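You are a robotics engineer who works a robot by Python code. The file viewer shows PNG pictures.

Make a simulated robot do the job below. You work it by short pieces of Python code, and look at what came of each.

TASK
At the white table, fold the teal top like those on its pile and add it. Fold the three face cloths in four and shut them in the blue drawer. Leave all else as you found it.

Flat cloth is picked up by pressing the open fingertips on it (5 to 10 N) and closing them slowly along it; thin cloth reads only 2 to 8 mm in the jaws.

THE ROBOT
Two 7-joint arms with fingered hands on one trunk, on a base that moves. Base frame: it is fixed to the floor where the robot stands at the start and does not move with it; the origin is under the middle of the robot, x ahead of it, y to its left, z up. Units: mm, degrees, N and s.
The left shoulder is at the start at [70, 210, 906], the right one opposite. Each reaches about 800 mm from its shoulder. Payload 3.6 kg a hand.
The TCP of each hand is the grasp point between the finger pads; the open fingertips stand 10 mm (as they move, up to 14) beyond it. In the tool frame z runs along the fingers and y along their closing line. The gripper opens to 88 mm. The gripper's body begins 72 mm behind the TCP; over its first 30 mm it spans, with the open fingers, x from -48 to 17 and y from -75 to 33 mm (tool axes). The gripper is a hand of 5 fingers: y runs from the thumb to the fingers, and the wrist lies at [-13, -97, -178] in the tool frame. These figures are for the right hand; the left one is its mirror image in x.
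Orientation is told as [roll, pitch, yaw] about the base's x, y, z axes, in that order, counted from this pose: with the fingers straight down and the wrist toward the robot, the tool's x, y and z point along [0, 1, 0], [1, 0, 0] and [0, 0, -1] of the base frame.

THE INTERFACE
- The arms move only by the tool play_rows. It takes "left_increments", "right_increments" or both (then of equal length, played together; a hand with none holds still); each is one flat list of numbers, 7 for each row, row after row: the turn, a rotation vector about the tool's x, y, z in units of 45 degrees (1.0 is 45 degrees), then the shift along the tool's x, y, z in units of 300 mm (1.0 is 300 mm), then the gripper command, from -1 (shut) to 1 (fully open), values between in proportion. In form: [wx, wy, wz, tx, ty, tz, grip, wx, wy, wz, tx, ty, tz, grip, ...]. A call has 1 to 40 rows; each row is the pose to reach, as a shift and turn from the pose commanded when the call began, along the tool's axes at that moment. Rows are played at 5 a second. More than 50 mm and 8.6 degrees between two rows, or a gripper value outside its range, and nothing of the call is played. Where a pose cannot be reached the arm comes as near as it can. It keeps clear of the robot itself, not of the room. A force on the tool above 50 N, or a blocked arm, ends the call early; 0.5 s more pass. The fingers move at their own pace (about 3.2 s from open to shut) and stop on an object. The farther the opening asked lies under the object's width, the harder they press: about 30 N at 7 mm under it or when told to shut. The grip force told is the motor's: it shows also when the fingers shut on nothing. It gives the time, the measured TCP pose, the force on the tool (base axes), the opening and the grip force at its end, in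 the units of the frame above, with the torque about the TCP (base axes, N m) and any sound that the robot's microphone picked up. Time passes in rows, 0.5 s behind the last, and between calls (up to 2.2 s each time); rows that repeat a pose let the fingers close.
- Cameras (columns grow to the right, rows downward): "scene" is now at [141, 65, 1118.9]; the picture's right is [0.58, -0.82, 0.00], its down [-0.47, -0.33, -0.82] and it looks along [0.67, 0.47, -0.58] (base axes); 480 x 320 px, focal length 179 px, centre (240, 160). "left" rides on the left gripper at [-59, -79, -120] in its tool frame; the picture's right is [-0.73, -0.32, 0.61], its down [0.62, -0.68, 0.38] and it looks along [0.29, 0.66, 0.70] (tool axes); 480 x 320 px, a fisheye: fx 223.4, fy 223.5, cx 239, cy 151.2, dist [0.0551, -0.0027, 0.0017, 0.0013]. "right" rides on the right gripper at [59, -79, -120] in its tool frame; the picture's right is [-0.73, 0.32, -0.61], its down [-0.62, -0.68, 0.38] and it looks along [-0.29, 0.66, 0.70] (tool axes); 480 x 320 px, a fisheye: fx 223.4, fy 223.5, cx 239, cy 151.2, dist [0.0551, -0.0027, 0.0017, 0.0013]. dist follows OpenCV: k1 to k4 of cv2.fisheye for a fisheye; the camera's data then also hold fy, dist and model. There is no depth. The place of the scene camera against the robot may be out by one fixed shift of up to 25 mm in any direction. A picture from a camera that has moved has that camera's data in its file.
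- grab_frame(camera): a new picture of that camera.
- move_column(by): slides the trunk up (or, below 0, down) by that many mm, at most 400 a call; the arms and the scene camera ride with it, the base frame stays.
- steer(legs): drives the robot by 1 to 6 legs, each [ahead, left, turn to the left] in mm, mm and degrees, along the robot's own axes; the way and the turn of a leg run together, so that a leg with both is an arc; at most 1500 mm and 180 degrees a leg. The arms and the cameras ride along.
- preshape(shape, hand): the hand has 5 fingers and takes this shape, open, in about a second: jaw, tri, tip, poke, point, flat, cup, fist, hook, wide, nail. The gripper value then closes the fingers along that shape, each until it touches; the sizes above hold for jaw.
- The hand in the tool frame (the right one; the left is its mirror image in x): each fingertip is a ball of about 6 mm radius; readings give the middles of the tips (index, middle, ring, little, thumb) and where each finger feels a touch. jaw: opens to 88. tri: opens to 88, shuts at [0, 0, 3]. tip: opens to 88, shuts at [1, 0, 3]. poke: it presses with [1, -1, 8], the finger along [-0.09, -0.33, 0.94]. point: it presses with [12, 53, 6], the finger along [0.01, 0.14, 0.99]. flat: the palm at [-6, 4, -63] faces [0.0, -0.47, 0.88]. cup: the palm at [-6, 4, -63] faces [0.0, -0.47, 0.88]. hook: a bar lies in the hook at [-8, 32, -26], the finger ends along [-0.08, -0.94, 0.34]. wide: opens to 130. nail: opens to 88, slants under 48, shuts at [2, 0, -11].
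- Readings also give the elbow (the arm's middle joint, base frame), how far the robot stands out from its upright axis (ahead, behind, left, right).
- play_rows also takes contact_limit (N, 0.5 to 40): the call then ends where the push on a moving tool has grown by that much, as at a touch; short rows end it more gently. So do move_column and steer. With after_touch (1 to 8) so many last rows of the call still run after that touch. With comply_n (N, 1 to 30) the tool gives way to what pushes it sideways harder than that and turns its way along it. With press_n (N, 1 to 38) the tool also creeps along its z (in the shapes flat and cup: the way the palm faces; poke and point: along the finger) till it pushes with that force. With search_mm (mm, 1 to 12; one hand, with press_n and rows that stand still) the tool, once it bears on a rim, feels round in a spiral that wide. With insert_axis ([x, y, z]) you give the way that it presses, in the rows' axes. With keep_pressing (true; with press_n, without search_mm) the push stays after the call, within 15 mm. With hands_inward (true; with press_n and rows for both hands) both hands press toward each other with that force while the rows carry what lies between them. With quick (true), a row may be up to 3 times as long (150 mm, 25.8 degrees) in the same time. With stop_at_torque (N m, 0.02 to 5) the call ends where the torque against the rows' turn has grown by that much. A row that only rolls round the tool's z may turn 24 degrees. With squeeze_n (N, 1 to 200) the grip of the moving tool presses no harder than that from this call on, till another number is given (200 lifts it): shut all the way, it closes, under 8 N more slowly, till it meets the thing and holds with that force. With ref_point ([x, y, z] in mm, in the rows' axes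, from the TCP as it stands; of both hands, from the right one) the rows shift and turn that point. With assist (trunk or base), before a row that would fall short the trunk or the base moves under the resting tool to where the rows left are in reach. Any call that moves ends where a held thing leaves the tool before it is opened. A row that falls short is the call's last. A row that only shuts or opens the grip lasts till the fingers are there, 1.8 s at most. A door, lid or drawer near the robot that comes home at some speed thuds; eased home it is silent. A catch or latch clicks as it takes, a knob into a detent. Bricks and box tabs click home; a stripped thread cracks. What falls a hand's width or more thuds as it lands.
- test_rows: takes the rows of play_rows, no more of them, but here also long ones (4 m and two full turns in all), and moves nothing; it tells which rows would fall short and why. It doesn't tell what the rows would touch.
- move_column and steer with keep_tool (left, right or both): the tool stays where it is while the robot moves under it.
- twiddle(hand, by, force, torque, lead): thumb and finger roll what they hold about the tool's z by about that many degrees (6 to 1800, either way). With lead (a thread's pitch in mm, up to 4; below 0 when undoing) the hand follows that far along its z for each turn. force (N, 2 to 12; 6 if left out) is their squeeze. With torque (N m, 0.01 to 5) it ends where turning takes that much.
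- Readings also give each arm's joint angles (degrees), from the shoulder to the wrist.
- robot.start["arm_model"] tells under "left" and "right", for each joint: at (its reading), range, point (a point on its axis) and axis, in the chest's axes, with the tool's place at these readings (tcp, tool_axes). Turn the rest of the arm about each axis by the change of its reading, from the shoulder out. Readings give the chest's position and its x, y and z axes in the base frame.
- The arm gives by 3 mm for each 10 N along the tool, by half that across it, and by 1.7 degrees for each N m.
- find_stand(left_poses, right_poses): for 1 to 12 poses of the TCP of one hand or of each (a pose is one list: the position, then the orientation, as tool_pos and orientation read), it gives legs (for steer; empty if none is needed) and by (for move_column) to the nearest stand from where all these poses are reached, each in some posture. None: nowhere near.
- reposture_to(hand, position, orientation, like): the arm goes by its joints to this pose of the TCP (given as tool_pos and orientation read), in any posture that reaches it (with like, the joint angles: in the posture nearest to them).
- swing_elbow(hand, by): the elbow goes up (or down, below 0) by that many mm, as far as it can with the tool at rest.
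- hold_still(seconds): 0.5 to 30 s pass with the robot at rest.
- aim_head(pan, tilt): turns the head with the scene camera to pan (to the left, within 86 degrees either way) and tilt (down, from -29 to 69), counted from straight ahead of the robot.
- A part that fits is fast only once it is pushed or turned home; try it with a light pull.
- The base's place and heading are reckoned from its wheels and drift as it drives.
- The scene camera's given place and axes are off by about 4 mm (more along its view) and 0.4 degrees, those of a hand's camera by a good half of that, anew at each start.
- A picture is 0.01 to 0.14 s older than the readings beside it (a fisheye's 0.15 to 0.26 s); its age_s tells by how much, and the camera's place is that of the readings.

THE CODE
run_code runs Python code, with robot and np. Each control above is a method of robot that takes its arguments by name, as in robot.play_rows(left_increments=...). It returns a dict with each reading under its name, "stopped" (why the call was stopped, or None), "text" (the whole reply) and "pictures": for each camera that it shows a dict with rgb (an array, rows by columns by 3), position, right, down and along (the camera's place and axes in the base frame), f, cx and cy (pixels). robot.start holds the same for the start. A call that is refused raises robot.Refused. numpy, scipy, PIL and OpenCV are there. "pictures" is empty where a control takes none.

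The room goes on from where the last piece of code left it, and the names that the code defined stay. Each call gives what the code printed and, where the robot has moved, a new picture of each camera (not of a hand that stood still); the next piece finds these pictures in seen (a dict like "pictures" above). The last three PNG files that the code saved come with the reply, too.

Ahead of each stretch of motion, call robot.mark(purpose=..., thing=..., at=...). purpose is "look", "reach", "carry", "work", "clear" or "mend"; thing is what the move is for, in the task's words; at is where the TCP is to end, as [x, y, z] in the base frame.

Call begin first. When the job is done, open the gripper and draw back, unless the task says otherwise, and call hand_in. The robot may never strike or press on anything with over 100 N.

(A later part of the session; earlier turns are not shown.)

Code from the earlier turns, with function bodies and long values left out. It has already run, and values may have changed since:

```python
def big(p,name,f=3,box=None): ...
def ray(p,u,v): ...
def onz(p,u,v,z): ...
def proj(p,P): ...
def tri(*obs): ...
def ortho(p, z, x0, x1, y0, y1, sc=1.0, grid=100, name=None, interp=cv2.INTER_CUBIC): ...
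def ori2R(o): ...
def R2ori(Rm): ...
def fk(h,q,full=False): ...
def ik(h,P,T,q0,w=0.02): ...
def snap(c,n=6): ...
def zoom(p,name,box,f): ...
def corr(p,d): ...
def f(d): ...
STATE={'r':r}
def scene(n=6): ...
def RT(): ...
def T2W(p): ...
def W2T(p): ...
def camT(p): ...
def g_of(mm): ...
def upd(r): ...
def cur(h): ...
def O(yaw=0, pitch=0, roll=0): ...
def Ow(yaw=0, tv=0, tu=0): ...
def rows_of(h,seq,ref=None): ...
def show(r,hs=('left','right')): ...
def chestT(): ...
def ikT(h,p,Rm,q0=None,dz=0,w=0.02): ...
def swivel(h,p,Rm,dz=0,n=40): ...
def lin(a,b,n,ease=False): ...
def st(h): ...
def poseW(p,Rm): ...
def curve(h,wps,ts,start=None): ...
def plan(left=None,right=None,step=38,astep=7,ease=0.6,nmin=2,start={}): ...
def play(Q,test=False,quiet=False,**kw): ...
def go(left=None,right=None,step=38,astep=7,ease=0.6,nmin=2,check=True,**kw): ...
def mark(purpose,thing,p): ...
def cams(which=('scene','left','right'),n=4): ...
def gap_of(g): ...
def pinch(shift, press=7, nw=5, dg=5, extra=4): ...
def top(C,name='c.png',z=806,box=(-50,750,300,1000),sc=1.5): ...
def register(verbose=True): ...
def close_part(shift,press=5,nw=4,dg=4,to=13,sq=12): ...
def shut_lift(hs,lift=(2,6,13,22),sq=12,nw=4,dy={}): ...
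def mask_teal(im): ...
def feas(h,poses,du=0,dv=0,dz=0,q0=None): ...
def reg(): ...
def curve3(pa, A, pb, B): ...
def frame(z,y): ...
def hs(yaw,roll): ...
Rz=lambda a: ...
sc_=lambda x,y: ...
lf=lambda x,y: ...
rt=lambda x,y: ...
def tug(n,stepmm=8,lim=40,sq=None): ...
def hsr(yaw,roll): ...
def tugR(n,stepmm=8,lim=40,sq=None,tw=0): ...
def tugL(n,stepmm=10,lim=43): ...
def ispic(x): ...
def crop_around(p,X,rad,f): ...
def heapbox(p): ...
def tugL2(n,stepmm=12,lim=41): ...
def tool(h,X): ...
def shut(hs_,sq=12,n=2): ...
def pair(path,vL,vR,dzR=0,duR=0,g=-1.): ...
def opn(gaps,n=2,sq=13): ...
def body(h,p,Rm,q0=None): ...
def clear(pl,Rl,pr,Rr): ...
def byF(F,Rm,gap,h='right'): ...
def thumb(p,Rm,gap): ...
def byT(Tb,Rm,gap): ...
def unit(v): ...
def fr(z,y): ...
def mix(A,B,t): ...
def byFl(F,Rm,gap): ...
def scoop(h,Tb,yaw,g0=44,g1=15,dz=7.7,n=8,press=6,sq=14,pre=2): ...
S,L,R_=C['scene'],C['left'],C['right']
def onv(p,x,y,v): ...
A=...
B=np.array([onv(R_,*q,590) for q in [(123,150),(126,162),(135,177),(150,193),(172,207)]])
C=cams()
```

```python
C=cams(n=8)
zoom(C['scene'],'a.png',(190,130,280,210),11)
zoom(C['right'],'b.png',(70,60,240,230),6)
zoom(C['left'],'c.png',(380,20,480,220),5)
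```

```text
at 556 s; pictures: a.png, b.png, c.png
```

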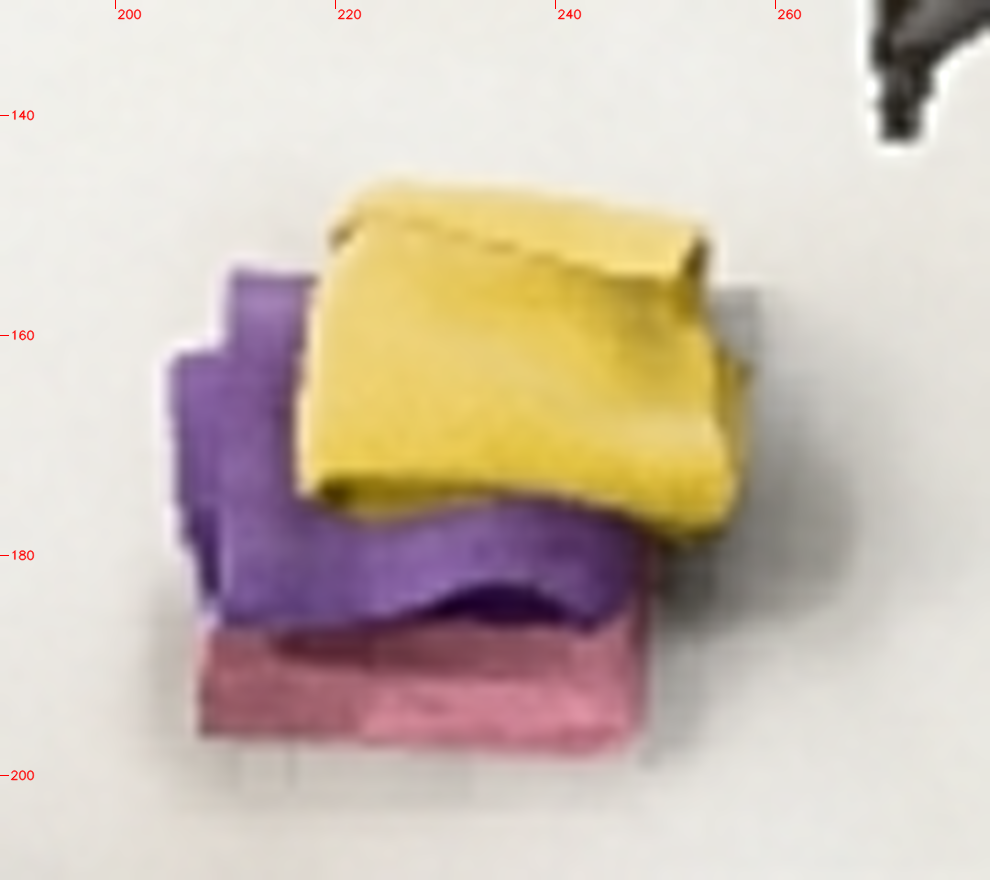

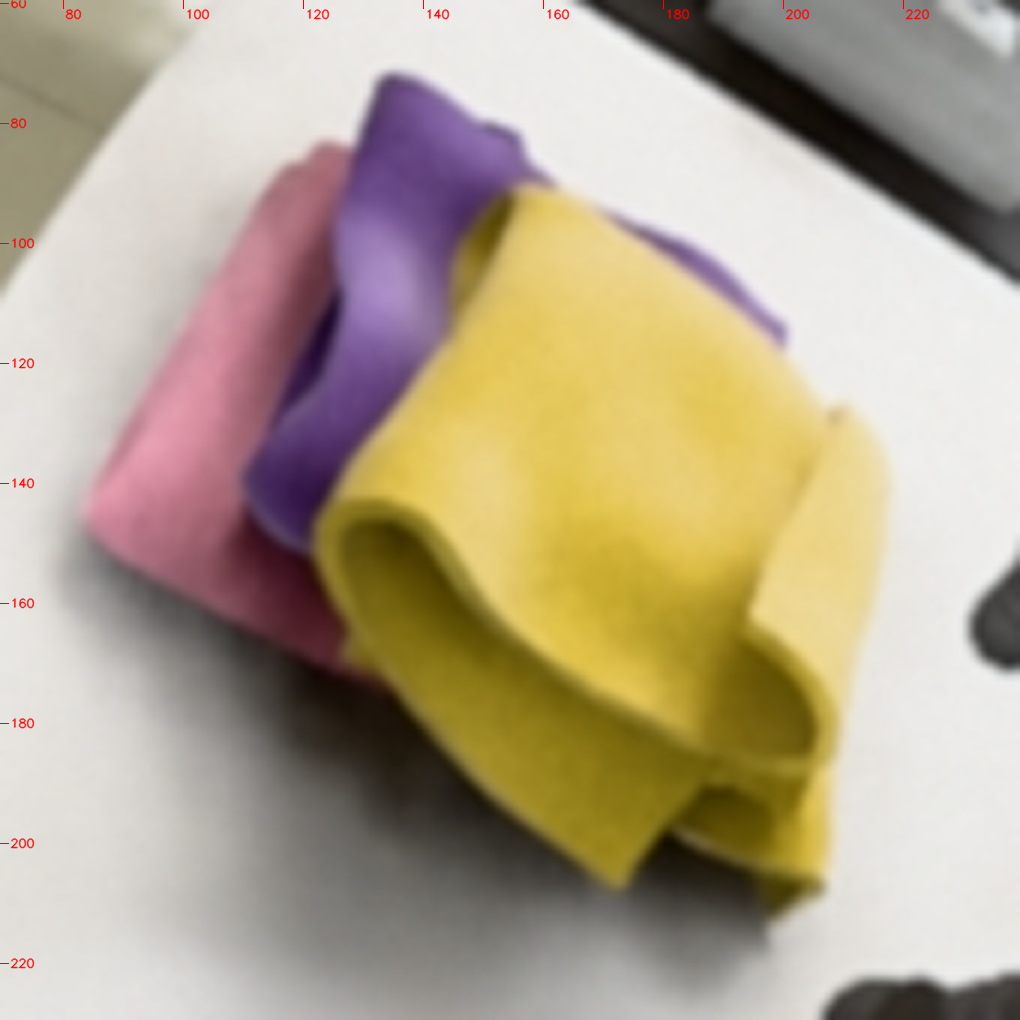

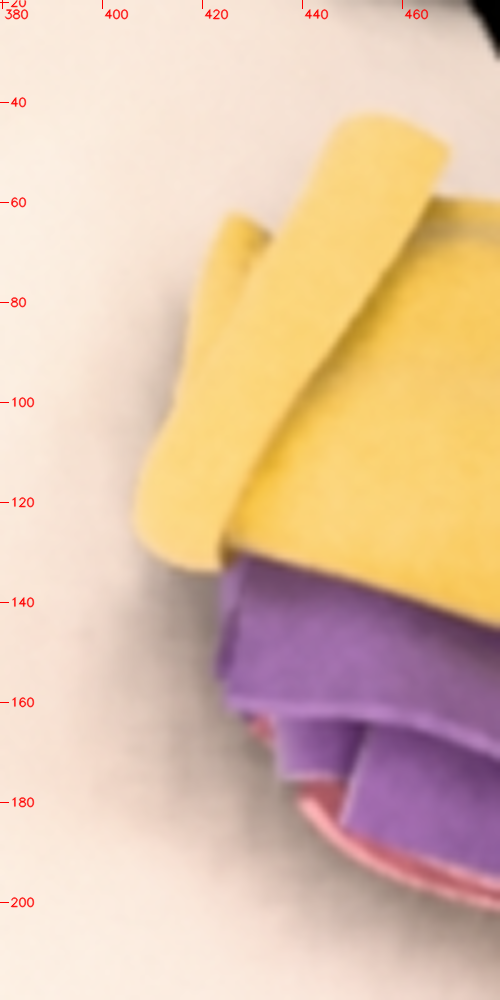

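```python
names=[k for k,v in globals().items() if isinstance(v,dict) and any(isinstance(x,dict) and 'rgb' in x for x in v.values())]
for k in names:
    v=globals()[k]
    print(k,{c:np.round(x['position']).astype(int).tolist() for c,x in v.items() if isinstance(x,dict) and 'position' in x})
import os
print(sorted([(round(os.path.getmtime(f))%100000,f) for f in os.listdir('.') if f.endswith('.png')])[-15:])
```

```text
seen {'scene': [290, 819, 1365], 'right': [548, 644, 1053], 'left': [638, 1086, 1077]}
P0 {'scene': [141, 65, 1119], 'right': [389, 139, 1015], 'left': [254, 401, 983]}
P1 {'scene': [142, 66, 1439], 'left': [254, 402, 1303], 'right': [390, 140, 1334]}
P2 {'scene': [378, 814, 1404], 'left': [447, 1224, 1304], 'right': [611, 979, 1335]}
C {'scene': [-192, 640, 1358], 'left': [200, 873, 1077], 'right': [59, 444, 1053]}
Cb {'left': [435, 737, 959], 'scene': [-55, 621, 1357]}
Cprev {'scene': [-192, 640, 1358], 'left': [200, 873, 1077], 'right': [59, 444, 1053]}
Cp {'scene': [-64, 543, 1356], 'left': [220, 716, 1128], 'right': [245, 553, 1254]}
PICS {'seen[scene]': [428, 741, 1364], 'seen[right]': [678, 756, 931], 'seen[left]': [789, 1176, 1324], 'P0[scene]': [141, 65, 1119], 'P0[right]': [389, 139, 1015], 'P0[left]': [254, 401, 983], 'S': [141, 65, 1119], 'L': [254, 401, 983], 'R': [389, 139, 1015], 'P1[scene]': [142, 66, 1439], 'P1[left]': [254, 402, 1303], 'P1[right]': [390, 140, 1334], 'S1': [142, 66, 1439], 'L1': [254, 402, 1303], 'R1': [390, 140, 1334], 'P2[scene]': [378, 814, 1404], 'P2[left]': [447, 1224, 1304], 'P2[right]': [611, 979, 1335], 'S2': [378, 814, 1404], 'L2': [447, 1224, 1304], 'R2': [611, 979, 1335], 'S2c': [364, 804, 1398], 'ST': [-103, 624, 1398], 'C[scene]': [-65, 543, 1357], 'C[left]': [366, 935, 1323], 'C[right]': [201, 534, 931], 'Cb[left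]': [435, 737, 959], 'Cb[scene]': [-55, 621, 1357], 'Cprev[scene]': [-57, 621, 1357], 'Cprev[left]': [188, 737, 909], 'Cprev[right]': [267, 548, 985], 'Cp[scene]': [-64, 543, 1356], 'Cp[left]': [220, 716, 1128], 'Cp[right]': [245, 553, 1254]}
[(77789, 'h.png'), (77789, 's.png'), (78280, 'a.png'), (78280, 'b.png'), (78280, 'c.png')]
at 556 s; pictures: none, as the robot has not moved
```

```python
print(STATE['r']['left_joint angles'],STATE['r']['right_joint angles'])
for yaw in (-45,-60,-75,-90):
    for dv in (0,-40):
        print('L',yaw,dv,feas('left',[((230,700,960),O(yaw*.8,15,0)),((175,560,900),O(yaw,40,0)),((168,565,825),O(yaw,40,0)),((168,570,880),O(yaw,40,0)),((190,680,980),O(yaw,0,0)),((205,790,950),O(-85,-30,0)),((200,845,1070),O(-85,-30,0)),((90,845,915),O(-85,-30,0)),((225,845,830),O(-85,-35,0))],dv=dv))
for p,R_ in [((60,470,880),O(45,-20,0)),((80,470,890),O(45,-25,0)),((90,480,890),O(55,-20,0)),((100,490,880),O(50,-25,0)),((320,490,870),O(90,0,0)),((300,470,900),O(80,0,0))]:
    print('R',p,feas('right',[(p,R_)]),feas('right',[(p,R_)],dv=-40),np.array(p)+R_@[59,-79,-120],clear((168,565,825),O(-60,40,0),p,R_)[:2])
```

```text
[64.7, 48.5, -62.3, 84.1, 79.7, -59.0, 1.6] [54.3, 60.4, -62.0, 115.1, 94.1, -46.0, -27.7]
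L -45 0 [(0, 0, 90, 2), (0, 0, 51, 2), (0, 0, 46, 8), (0, 0, 55, 4), (0, 0, 109, 27), (0, 0, 85, 16), (0, 0, 87, 6), (0, 0, 106, 26), (0, 0, 50, 4)]
L -45 -40 [(0, 0, 93, 2), (0, 0, 61, 2), (0, 0, 57, 8), (0, 0, 64, 4), (0, 0, 112, 28), (0, 0, 81, 13), (0, 0, 82, 2), (0, 0, 101, 20), (0, 0, 42, 2)]
L -60 0 [(0, 0, 88, 3), (0, 0, 51, 2), (0, 0, 46, 8), (0, 0, 55, 4), (0, 0, 105, 32), (0, 0, 85, 20), (0, 0, 87, 10), (0, 0, 106, 22), (0, 0, 50, 7)]
L -60 -40 [(0, 0, 90, 4), (0, 0, 62, 2), (0, 0, 57, 8), (0, 0, 65, 4), (0, 0, 106, 31), (0, 0, 81, 16), (0, 0, 82, 5), (0, 0, 101, 16), (0, 0, 42, 2)]
L -75 0 [(0, 0, 85, 4), (0, 0, 52, 2), (0, 0, 47, 8), (0, 0, 56, 4), (0, 0, 99, 29), (0, 0, 85, 22), (0, 0, 87, 12), (0, 0, 106, 20), (0, 0, 50, 8)]
L -75 -40 [(0, 0, 88, 4), (0, 0, 63, 2), (0, 0, 59, 8), (0, 0, 66, 4), (0, 0, 100, 27), (0, 0, 81, 18), (0, 0, 82, 6), (0, 0, 101, 14), (0, 0, 42, 2)]
L -90 0 [(0, 0, 82, 3), (0, 0, 55, 2), (0, 0, 50, 8), (0, 0, 58, 4), (0, 0, 92, 20), (0, 0, 85, 23), (0, 0, 87, 12), (0, 0, 106, 19), (0, 0, 50, 8)]
L -90 -40 [(0, 0, 85, 2), (0, 0, 65, 2), (0, 0, 61, 8), (0, 0, 68, 4), (0, 0, 93, 18), (0, 0, 81, 18), (0, 0, 82, 7), (0, 0, 101, 14), (0, 0, 42, 2)]
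R (60, 470, 880) [(0, 0, 135, 8)] [(0, 0, 137, 6)] [-63.2 430.2 965.7] (37, (11, 3))
R (80, 470, 890) [(0, 0, 132, 11)] [(0, 0, 134, 9)] [-48.2 425.2 965.4] (26, (11, 3))
R (90, 480, 890) [(0, 0, 127, 16)] [(0, 0, 129, 14)] [-24.5 419.4 975.7] (7, (11, 3))
R (100, 490, 880) [(0, 0, 126, 17)] [(0, 0, 128, 15)] [-23.8 434.2 955.4] (2, (11, 3))
R (320, 490, 870) [(0, 0, 27, 2)] [(0, 0, 29, 4)] [261. 411. 990.] (51, (7, 3))
R (300, 470, 900) [(0, 0, 56, 8)] [(0, 0, 58, 11)] [ 228.2  402.4 1020. ] (41, (7, 0))
at 556 s; pictures: none, as the robot has not moved
```

```python
def pcam(h,p,Rm):
    c=dict(C[h]);p0,R0_=cur(h) if False else POSE0[h]
    M=Rm@R0_.T
    c['position']=np.array(p)+M@(np.array(C0_[h]['position'])-p0)
    for k in ('right','down','along'): c[k]=M@np.array(C0_[h][k])
    return c
POSE0={h:cur(h) for h in ('left','right')};C0_=C
pts=np.array([(88,594,867),(173,576,820),(216,586,830),(167,607,879),(110,600,835)])
for p,R_ in [((50,450,890),O(40,-20,0)),((60,460,890),O(30,-25,0)),((70,460,890),O(20,-25,0)),((90,460,900),O(20,-30,0)),((70,470,880),O(10,-25,0)),((80,470,880),O(25,-30,10))]:
    c=pcam('right',p,R_)
    print(p,feas('right',[(p,R_)]),c['position'].round(),proj(c,pts).round().tolist(),[clear((168,565,825),O(y,40,0),p,R_)[:2] for y in (-60,-80)],(np.array(p)+R_@[-13,-97,-178]).round())
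```

```text
(50, 450, 890) [(0, 0, 138, 5)] [-76. 420. 976.] [[176.0, 86.0], [206.0, 130.0], [224.0, 124.0], [220.0, 87.0], [173.0, 105.0]] [(55, (11, 3)), (60, (11, 3))] [ -58.  342. 1024.]
(60, 460, 890) [(0, 0, 141, 2)] [-76. 449. 965.] [[149.0, 90.0], [182.0, 132.0], [199.0, 123.0], [193.0, 85.0], [146.0, 109.0]] [(47, (11, 3)), (52, (11, 3))] [ -75.  367. 1010.]
(70, 460, 890) [(3, 1, 141, 2)] [-66. 472. 965.] [[123.0, 84.0], [160.0, 123.0], [177.0, 111.0], [169.0, 72.0], [120.0, 104.0]] [(40, (11, 3)), (46, (11, 3))] [ -79.  392. 1010.]
(90, 460, 900) [(0, 0, 140, 3)] [-52. 470. 964.] [[97.0, 97.0], [140.0, 139.0], [159.0, 125.0], [149.0, 85.0], [97.0, 118.0]] [(31, (11, 3)), (41, (11, 3))] [ -68.  389. 1006.]
(70, 470, 880) [(6, 1, 141, 2)] [-62. 506. 955.] [[115.0, 81.0], [152.0, 116.0], [167.0, 99.0], [160.0, 61.0], [111.0, 101.0]] [(35, (11, 3)), (40, (11, 3))] [ -88.  429. 1000.]
(80, 470, 880) [(0, 0, 133, 10)] [-56. 446. 952.] [[134.0, 106.0], [177.0, 149.0], [194.0, 137.0], [181.0, 97.0], [134.0, 129.0]] [(37, (11, 3)), (46, (11, 3))] [-56. 358. 981.]
at 556 s; pictures: none, as the robot has not moved
```

```python
pL=(190,590,950);RL=O(-70,32,0);pR=(70,458,886);RR=O(30,-28,10)
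print(clear(pL,RL,pR,RR)[:2],feas('left',[(pL,RL)]),feas('right',[(pR,RR)]))
mark('mend','yellow face cloth',pL)
r=go(left=[((240,730,965),O(-50,16,0),g_of(44)),(pL,RL,g_of(44))],right=[((105,480,925),O(48,-21,5),g_of(40)),(pR,RR,g_of(40))],contact_limit=None) if False else go(left=[((240,730,965),O(-50,16,0),g_of(44)),(pL,RL,g_of(44))],right=[((105,480,925),O(48,-21,5),g_of(40)),(pR,RR,g_of(40))])
C1_=cams(n=8)
zoom(C1_['right'],'a.png',(60,40,260,200),6)
zoom(C1_['left'],'b.png',(180,60,440,300),4)
```

```text
(127, (0, 0)) [(0, 0, 67, 2)] [(0, 0, 133, 10)]
TEST 9 ['every row is in reach']
l [189.7 590.  950.2] [  0.   32.1 -69.9] F [ 3.5  1.7 -1.8] gap 43.0 0.0 q [96, 0, -106, 67, 102, -73, -5]
r [ 70.3 458.1 885.5] [ 10.  -28.2  30.3] F [ 0.2  0.2 -1.1] gap 40.3 0.1 q [-18, 76, -22, 133, -6, -12, 70]
t 558.7 chest z 1187.6 left joints allow a turn about the tool's z of: [30.0, -70.0] | right joints allow a turn about the tool's z of: [50.0, -260.0] | stops so far: 1, the hardest at 67 N
at 559 s; pictures: scene, right, left, a.png, b.png
```

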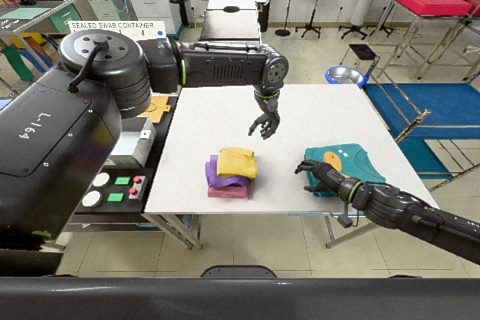

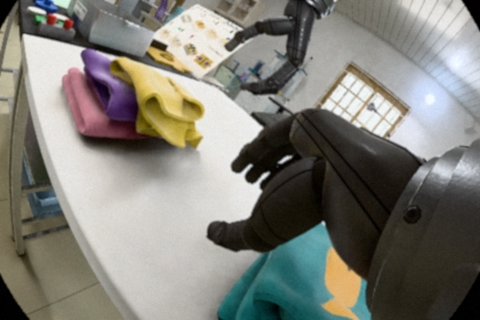

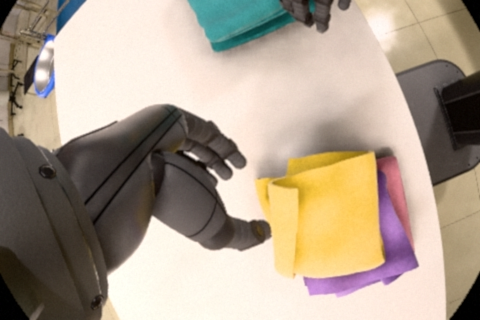

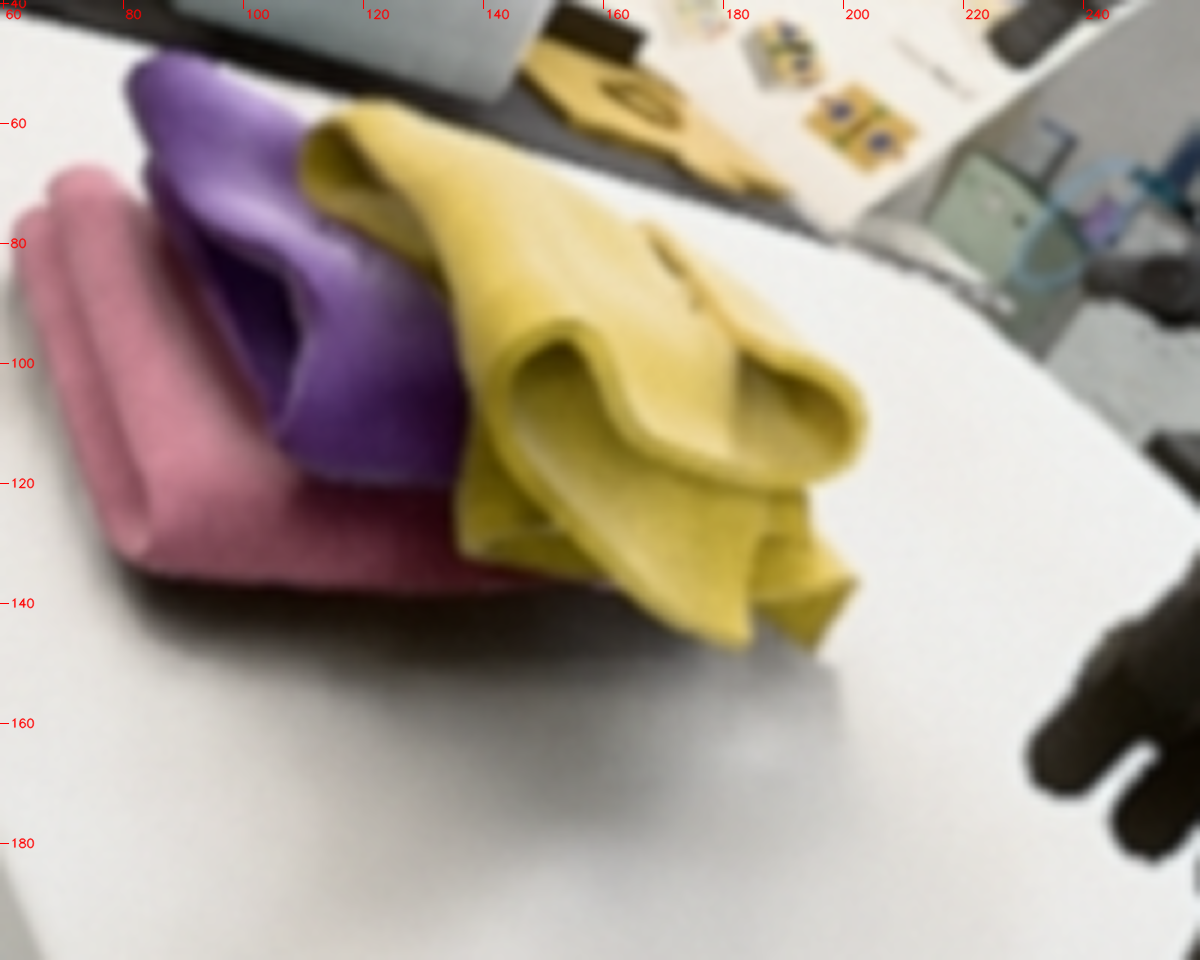

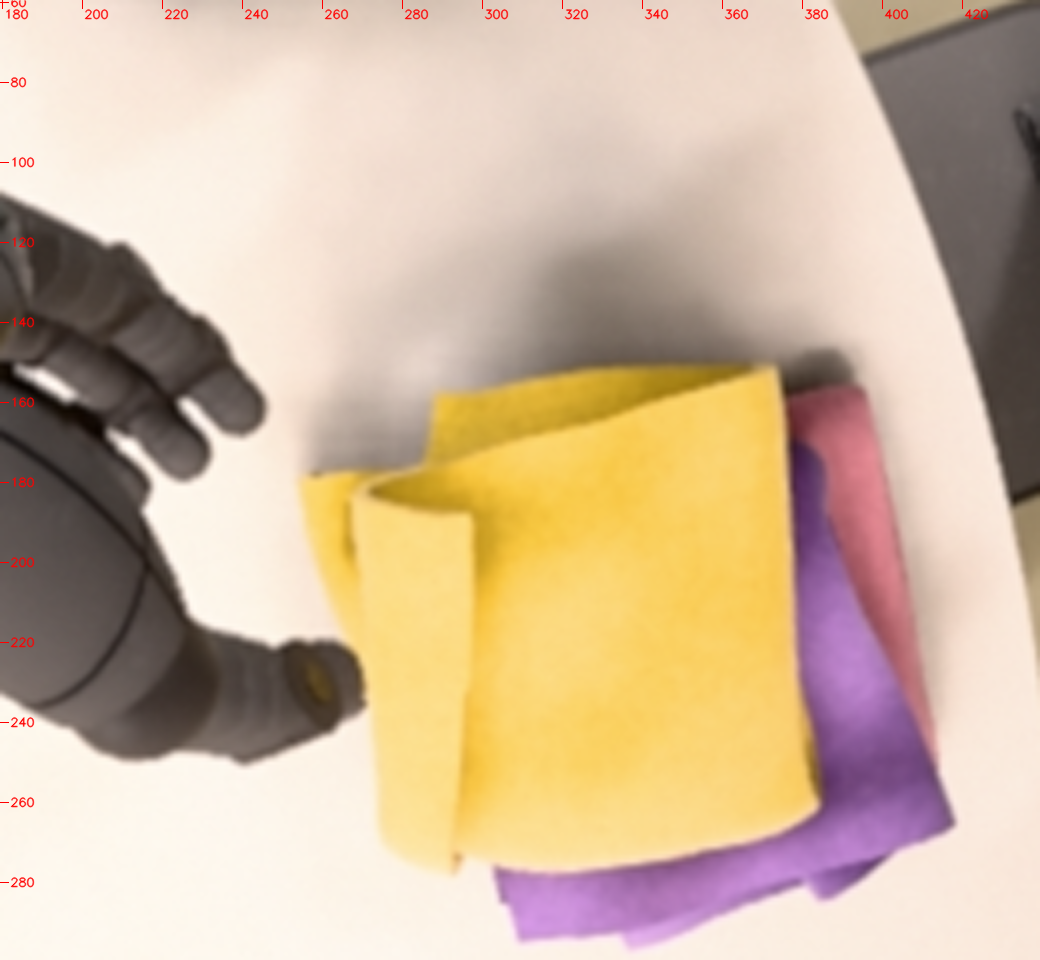

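```python
A=C['right'];B=C1_['right'];L_=C1_['left']
zoom(B,'a.png',(125,85,210,155),13)
print('C2',tri((A,173.2,206.5),(B,184,147),(L_,288.3,157.8)))
print('C3',tri((A,206.2,207),(B,201.7,136),(L_,254.3,178.5)))
print('C0?',tri((A,198.7,212),(B,194.5,147.7)))
print('C1',tri((A,194.2,161.7),(B,181.5,97),(L_,297,187.7)))
print('tube top',tri((A,124,150),(B,141,104),(L_,373,151)))
print('tube bottom',tri((A,126.5,169),(B,136,131)))
print('kink',tri((A,157,90.5),(B,120,57),(L_,383,260)))
print('flap left',tri((A,208.5,127.5),(B,167,76.5),(L_,293,276)))
print('inner edge of C3 layer',tri((A,181.2,197.8),(B,184.5,139.5)))
```

```text
C2 (array([173.4, 577.7, 819.8]), [1.4, 0.5, 1.0])
C3 (array([219.7, 589.1, 828.6]), [2.4, 2.3, 0.2])
C0? (array([225.5, 592.8, 801.9]), [1.5, 1.5])
C1 (array([164.5, 611.1, 876. ]), [4.2, 6.7, 3.7])
tube top (array([ 85.8, 595.8, 866.9]), [3.3, 0.1, 3.3])
tube bottom (array([104.6, 603.4, 824.6]), [0.9, 0.9])
kink (array([102. , 704.8, 876. ]), [1.7, 1.2, 2.5])
flap left (array([199.9, 704.5, 865.6]), [3.4, 1.9, 2.9])
inner edge of C3 layer (array([184.8, 592.3, 821.6]), [0.3, 0.3])
at 559 s; pictures: a.png
```

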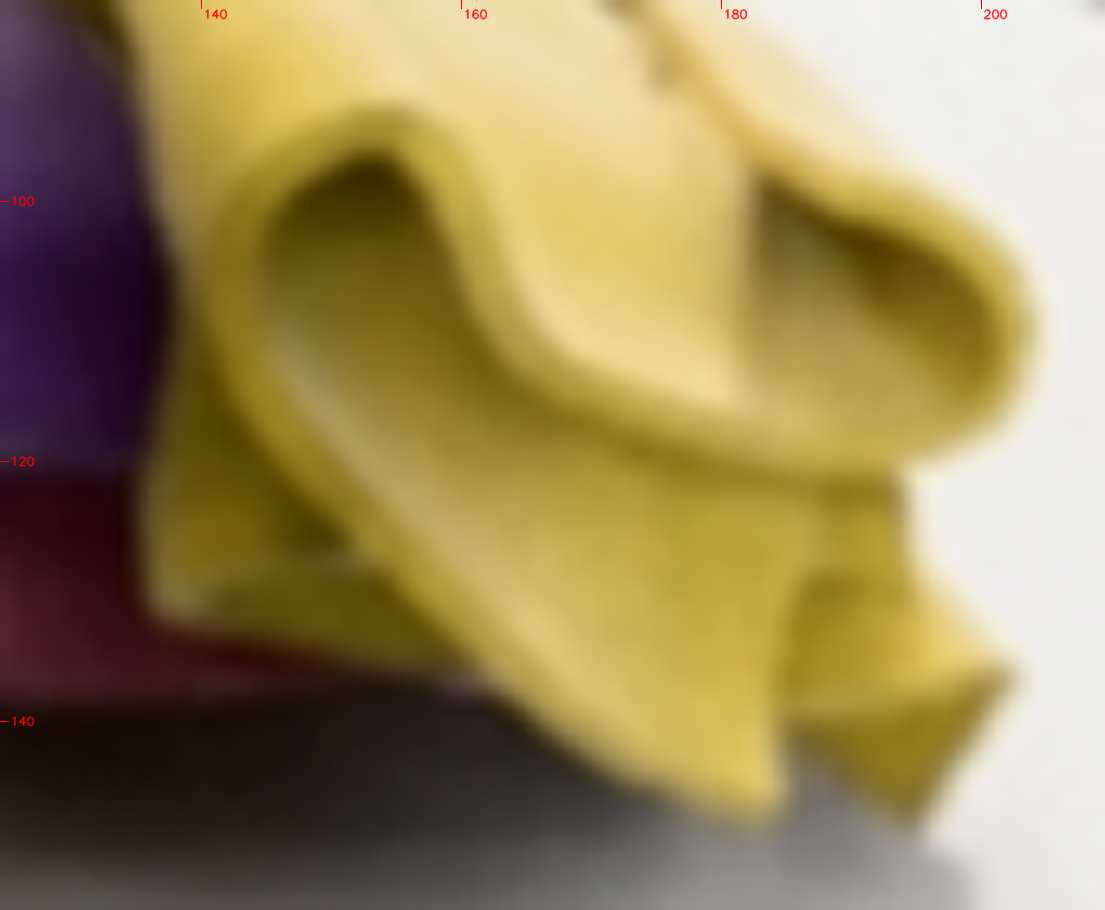

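```python
edgeB=[(141,104),(142,112),(147,121),(154,130),(162,138),(172,144),(184,147.5)]
edgeL=[(373,151),(360,150.5),(345,151),(330,152),(315,154),(300,156.5),(288.3,157.8)]
for X,e in curve3(B,edgeB,L_,edgeL): print('right edge',X,e)
for X,e in curve3(B,[(184,141),(184.5,135),(186,128),(186.5,123)],L_,[(288.3,157.8),(287.3,166),(286.3,175)]): print('far edge',X,e)
for X,e in curve3(B,[(152,93),(160,100),(165,112),(175,118),(188,121),(199,118),(203,110)],L_,[(373,151),(350,157),(325,164),(300,171),(280,177),(268,182)]): print('outer edge',X,e)
print(STATE['r']['left_fingertips'])
```

```text
right edge [ 86.  596.1 866.7] 0.1
right edge [ 90.9 594.5 858.1] 0.1
right edge [101.3 591.7 848.8] 0.0
right edge [114.7 588.3 839.2] 0.0
right edge [130.8 585.1 829.8] 0.0
right edge [150.8 581.9 822.3] 0.1
right edge [172.4 577.7 819.3] 0.5
far edge [174.6 584.3 825.1] 0.0
far edge [176.6 590.3 831.1] 0.0
far edge [177.6 595.1 839.8] 0.0
far edge [175.4 595.6 847.3] 1.4
outer edge [ 91.8 595.2 882. ] 0.1
outer edge [106.8 594.7 875.8] 0.1
outer edge [123.8 595.2 861.2] 0.2
outer edge [145.2 594.9 854.5] 0.2
outer edge [171.8 594.5 852.2] 0.1
outer edge [190.8 594.7 859. ] 0.1
outer edge [186.7 593.4 873.4] 0.0
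[[-5.1, 28.3, 3.3], [9.1, 28.2, 3.2], [22.1, 27.5, 0.4], [34.5, 29.3, -10.4], [0.2, -27.6, 1.9]]
at 559 s; pictures: none, as the robot has not moved
```

```python
print('C1',tri((A,194.2,161.7),(L_,297,187.7)))
for X,e in curve3(L_,[(297,188),(296.7,200),(296.5,215),(296,230),(295,245),(294,260),(293,275)],A,[(194.2,161.7),(196,154),(199,146),(203,138),(207,130),(208.5,127.5)]): print('lip',X,e)
for X,e in curve3(A,[(194.2,161.7),(198,164.5),(202.8,169.5),(206,175),(207,180),(205.5,186)],L_,[(297,187.7),(288,187.5),(279,186),(272,184),(268,182)]): print('roll',X,e)
zoom(L_,'a.png',(245,140,330,295),6)
zoom(B,'b.png',(150,65,215,130),14)
for yaw,pt in ((0,-30),(-15,-30),(-30,-30),(-15,-40)):
    Rm=O(yaw,pt,0);p=byT((180,620,866),Rm,28)
    print(yaw,pt,p.round(),feas('left',[(p+[-25,0,40],Rm),(p,Rm)]),clear(p,Rm,*cur('right'))[:2],(p+Rm@[13,-97,-178]).round(),(p+Rm@[-59,-79,-120]).round())
```

```text
C1 (array([164.9, 606.1, 881.7]), [0.8, 0.8])
lip [163.8 606.1 885.6] 0.0
lip [168.3 618.2 880.2] 0.0
lip [173.5 633.8 876.6] 0.0
lip [179.  649.9 874.3] 0.0
lip [185.  666.6 872.9] 0.0
lip [190.8 683.8 872.7] 0.0
lip [202.6 710.2 857.4] 1.6
roll [165.7 606.  881.4] 0.1
roll [171.  604.3 881.5] 0.1
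roll [178.7 601.2 880.3] 0.0
roll [185.6 598.  877.1] 0.0
roll [190.7 595.6 872.1] 0.0
roll [195.6 594.9 861.3] 0.4
0 -30 [197. 620. 878.] [(1, 0, 114, 2), (1, 1, 105, 2)] (64, (11, 0)) [ 24. 633. 984.] [ 68. 561. 942.]
-15 -30 [196. 616. 878.] [(0, 0, 118, 2), (0, 0, 109, 9)] (95, (11, 0)) [ 32. 673. 984.] [ 57. 592. 942.]
-30 -30 [195. 612. 878.] [(0, 0, 119, 22), (0, 0, 110, 31)] (127, (11, 0)) [ 51. 709. 984.] [ 54. 625. 942.]
-15 -40 [194. 616. 881.] [(0, 0, 118, 2), (0, 0, 109, 8)] (96, (11, 0)) [ 15. 678. 955.] [ 46. 595. 922.]
at 559 s; pictures: a.png, b.png
```

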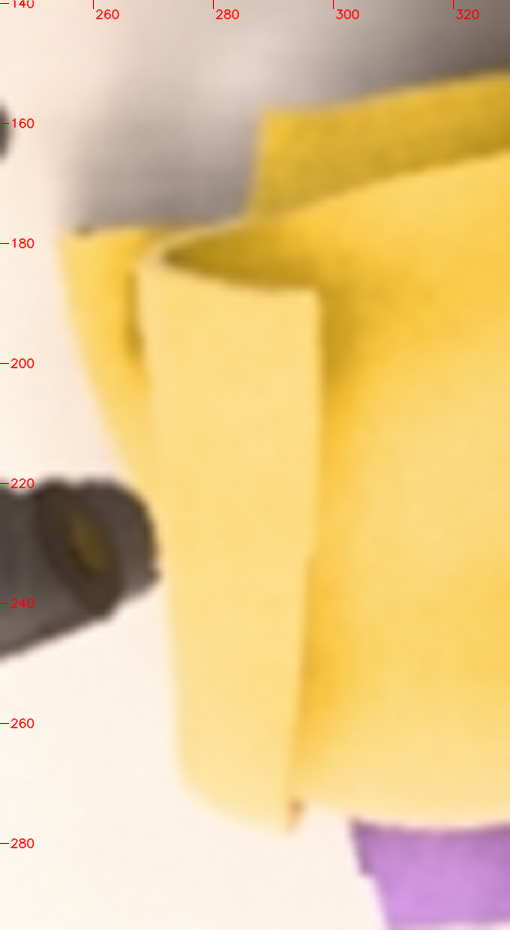

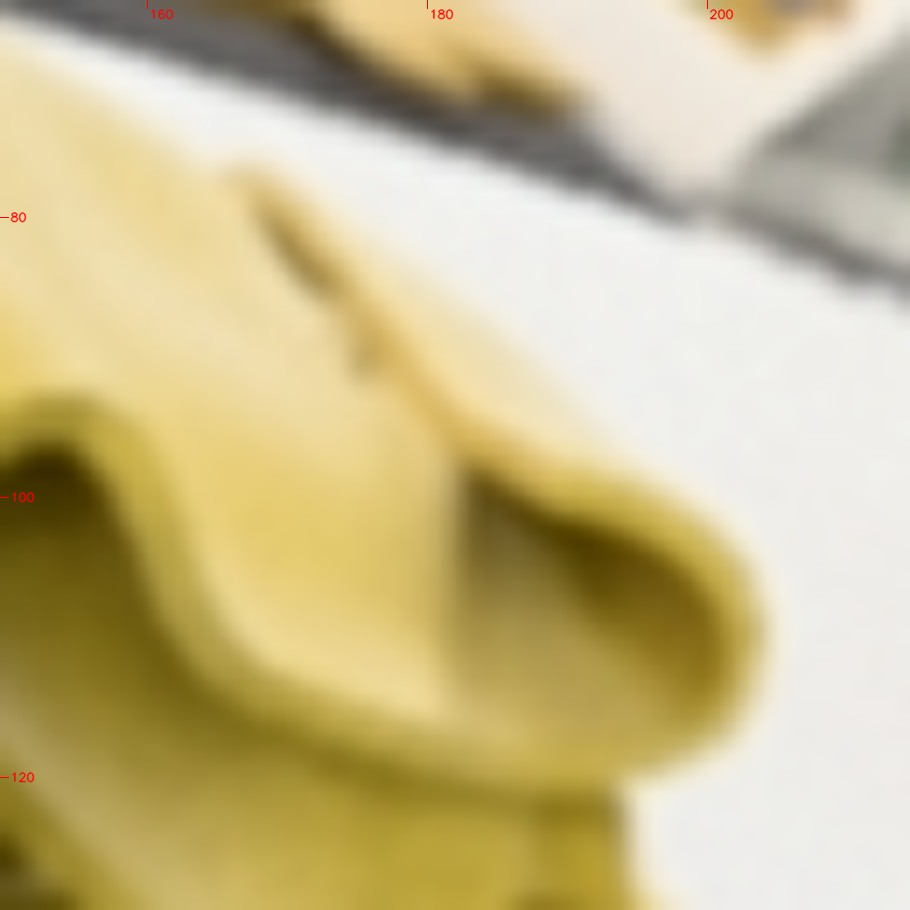

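```python
Rm=O(-21,-35,0);gp=34
W=[(np.array([180,615,955.]),O(-45,-5,0),g_of(38)),(byT((143,635,893),Rm,gp),Rm,g_of(gp)),(byT((158,629,869),Rm,gp),Rm,g_of(gp)),(byT((180,620.5,862),Rm,gp),Rm,g_of(gp))]
print([w[0].round() for w in W],feas('left',[w[:2] for w in W]),[clear(w[0],w[1],*cur('right'))[0] for w in W])
mark('mend','yellow face cloth',W[-1][0])
r=go(left=W,step=22)
p,R_=cur('left');print([(p+R_@np.array(f)).round(1) for f in r['left_fingertips']],r.get('left_touch'))
C2_=cams(n=8)
zoom(C2_['right'],'a.png',(110,40,240,160),8)
zoom(C2_['left'],'b.png',(180,100,340,280),5)
```

```text
[array([180., 615., 955.]), array([160., 629., 908.]), array([175., 623., 884.]), array([197., 614., 877.])] [(0, 0, 109, 25), (0, 0, 121, 12), (0, 0, 115, 16), (0, 0, 109, 19)] [152, 138, 123, 107]
TEST 16 ['every row is in reach']
l [197.  614.2 877.4] [ -0.4 -35.  -21. ] F [-3.4  1.6  0. ] gap 34.9 0.1 q [65, 26, -104, 110, -18, -66, 99]
t 562.5 chest z 1185.9 left joints allow a turn about the tool's z of: [220.0, -60.0] | stops so far: 1, the hardest at 67 N
[array([215. , 602.6, 887.9]), array([220.3, 614.3, 888. ]), array([223. , 628.4, 891.1]), array([223.4, 642.4, 899.1]), array([179.8, 620.7, 860.9])] None
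at 563 s; pictures: scene, left, a.png, b.png
```

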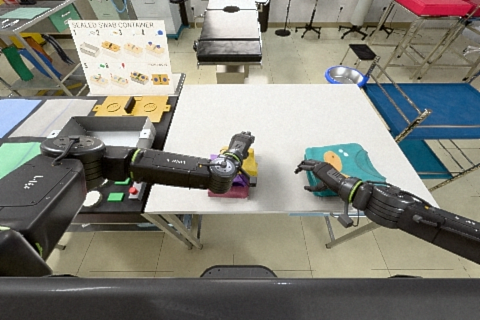

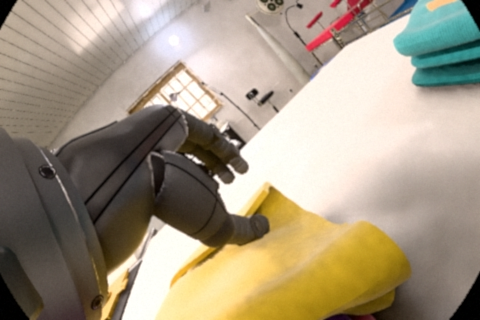

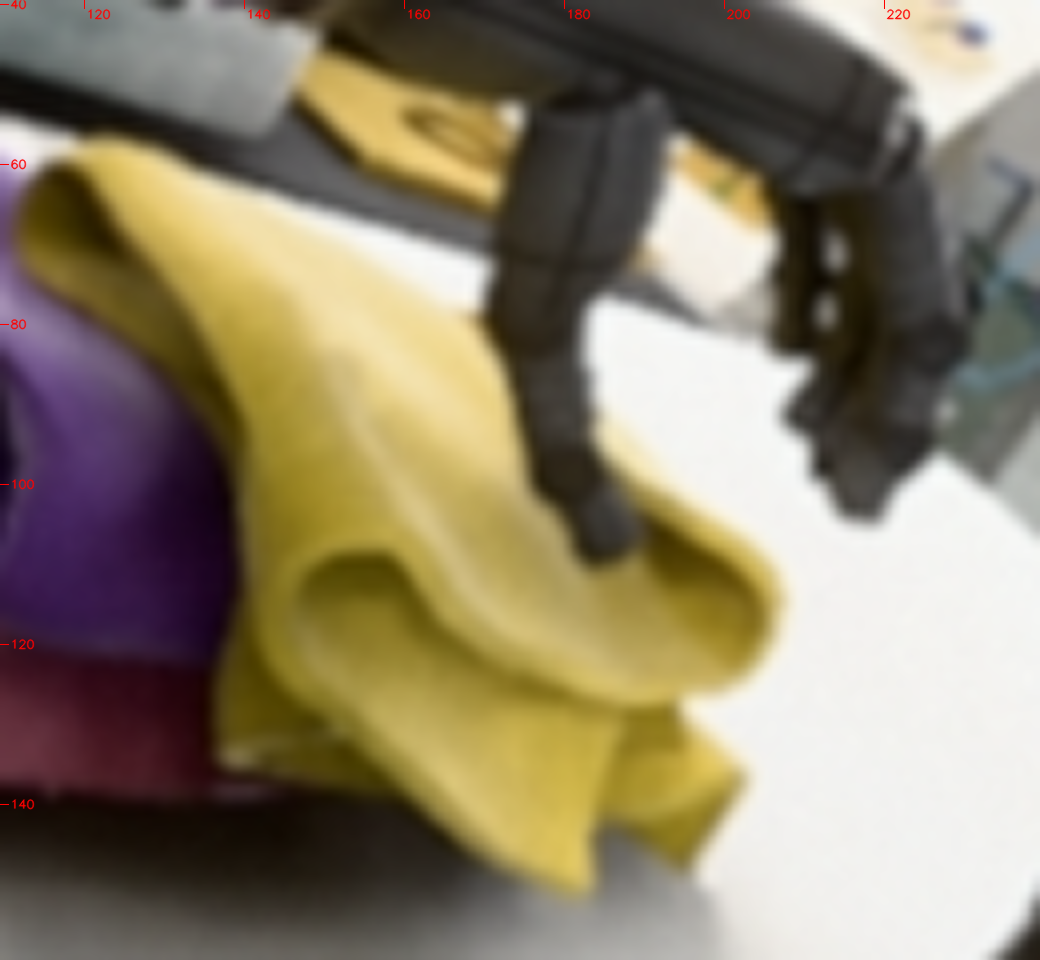

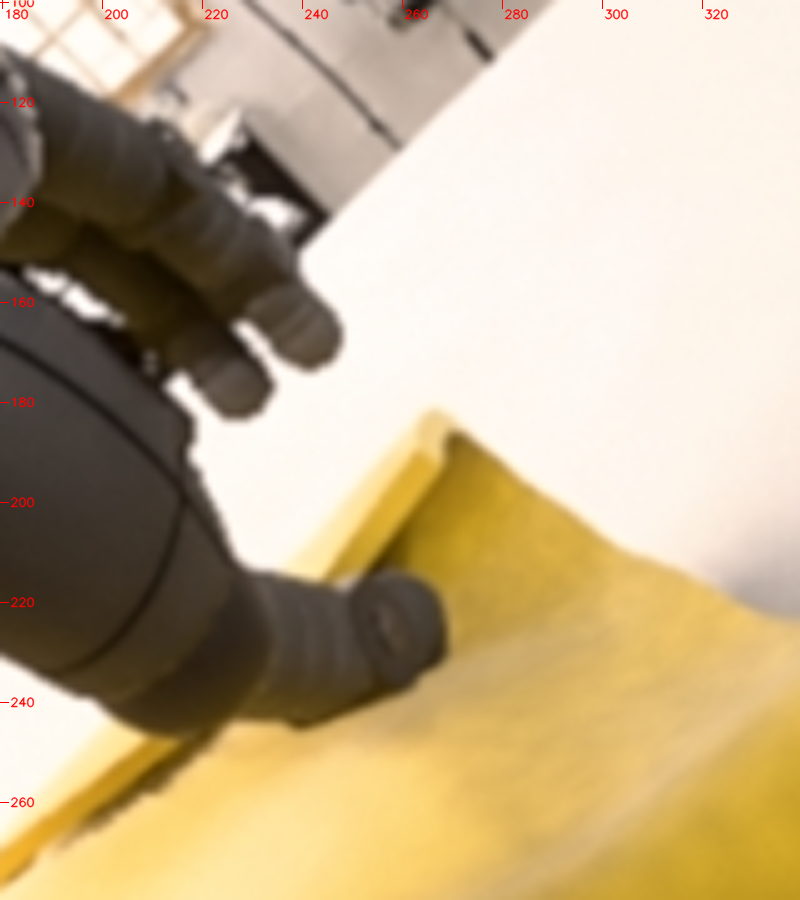

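```python
B2=C2_['right'];L2=C2_['left']
zoom(B2,'a.png',(170,85,215,135),20)
zoom(L2,'b.png',(225,170,300,240),14)
p,R_=cur('left');tb=p+R_@np.array(r['left_fingertips'][4]);print(proj(B2,tb),proj(L2,tb))
for X,e in curve3(L2,[(267,191),(266.5,186),(266,182)],B2,[(187,102),(190,104),(196,107),(202,110.5),(206,115)]): print('lip',X,e)
for X,e in curve3(B2,[(206,115),(204.5,121),(200,125),(190,126),(180,124),(170,119)],L2,[(266,182),(272,186),(285,197),(302,209),(320,217)]): print('edge',X,e)
```

```text
[184.4 105.7] [260.  223.3]
lip [189.1 602.5 869.6] 0.0
lip [194.9 600.2 869.4] 0.6
lip [192.5 598.6 871.5] 1.8
edge [204.8 597.  864.4] 0.0
edge [208.5 595.8 854.6] 0.1
edge [202.9 595.  847.1] 0.0
edge [181.4 594.3 844.5] 0.0
edge [156.9 592.4 847.8] 0.0
edge [140.8 595.1 855.1] 4.1
at 563 s; pictures: a.png, b.png
```

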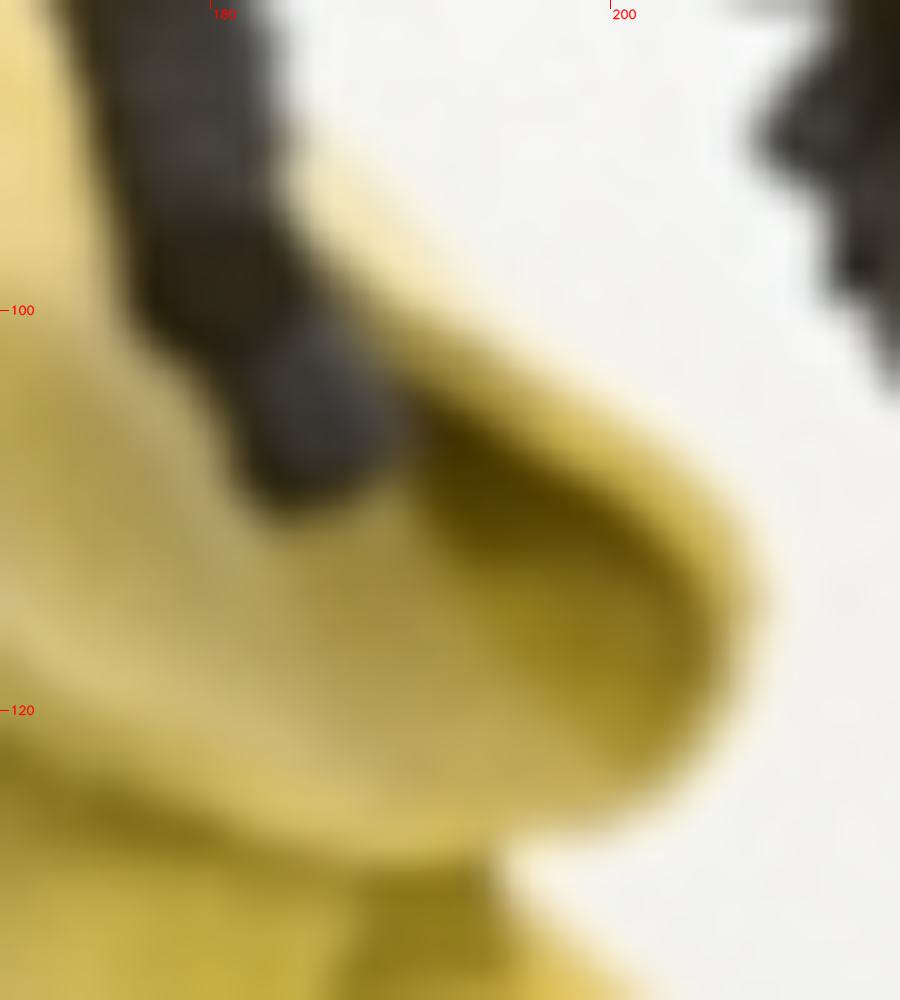

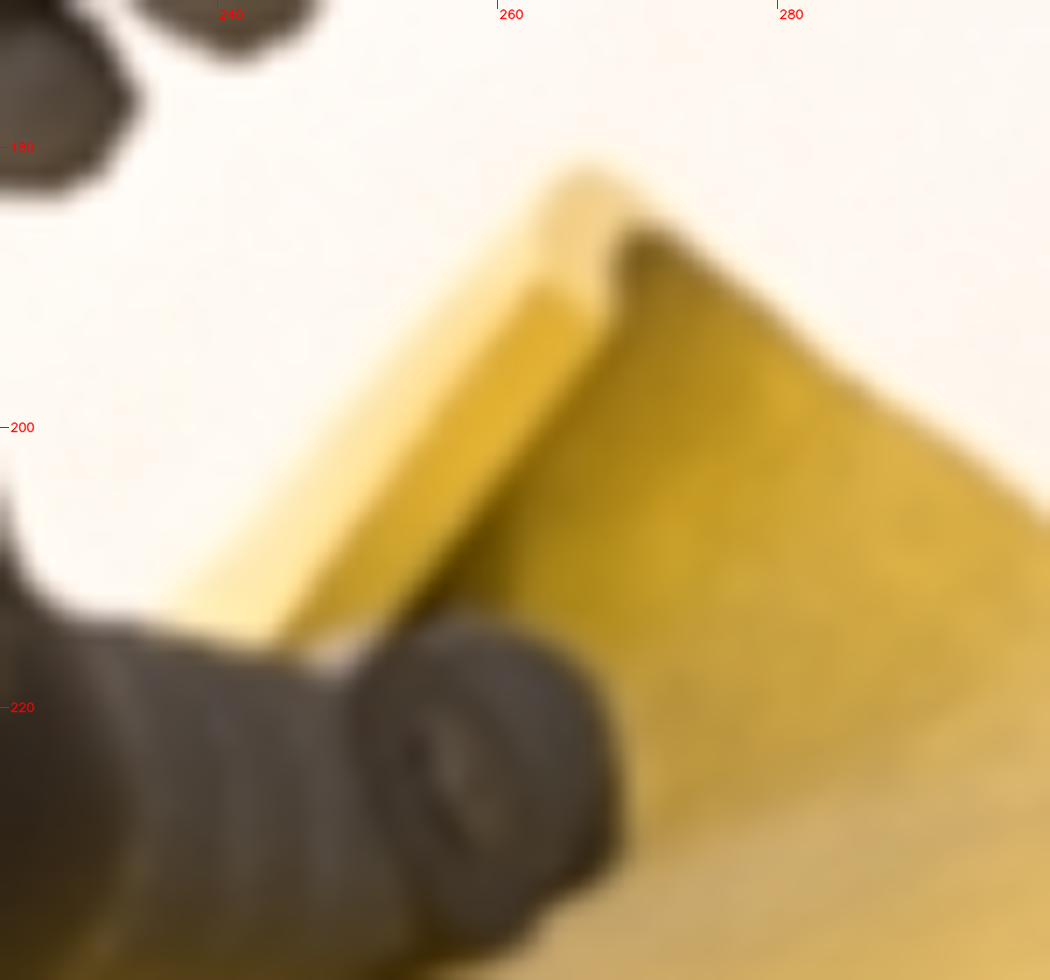

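```python
rows=[]
for pt,g,tb in [(-29,34,(180.5,620.5,861.5)),(-22,34,(181,620,861)),(-15,34,(182,620,860.5)),(-9,34,(183,619.5,860)),(-5,30,(183.5,619,859.5)),(-4,26,(184,619,859.5)),(-4,22,(185,618.5,859.5)),(-5,18,(186,618,860)),(-6,14,(187,618,860.5)),(-6,14,(187,618,860.5))]:
    Rm=O(-21,pt,0);rows.append((byT(tb,Rm,g),Rm,g_of(g)))
print(play({'left':rows},test=True))
r=play({'left':rows},squeeze_n=13)
p,R_=cur('left');print([(p+R_@np.array(f)).round(1) for f in r['left_fingertips']],r.get('left_touch'))
C2_=cams(n=8)
zoom(C2_['right'],'a.png',(150,70,230,150),12)
zoom(C2_['left'],'b.png',(200,140,320,260),8)
```

```text
TEST 10 ['every row is in reach']
True
l [199.3 613.1 863.4] [  0.2  -6.  -20.9] F [ 0.1  1.  -1. ] gap 10.3 2.6 q [76, 21, -102, 102, 29, -62, 80]
t 565.5 chest z 1187.6 left joints allow a turn about the tool's z of: [40.0, -110.0] | stops so far: 1, the hardest at 67 N
[array([207.5, 604.4, 861.8]), array([212.9, 616.6, 861.7]), array([215.4, 631.6, 863.5]), array([219.5, 643.8, 875.4]), array([195.1, 613.5, 862.9])] None
at 566 s; pictures: scene, left, a.png, b.png
```

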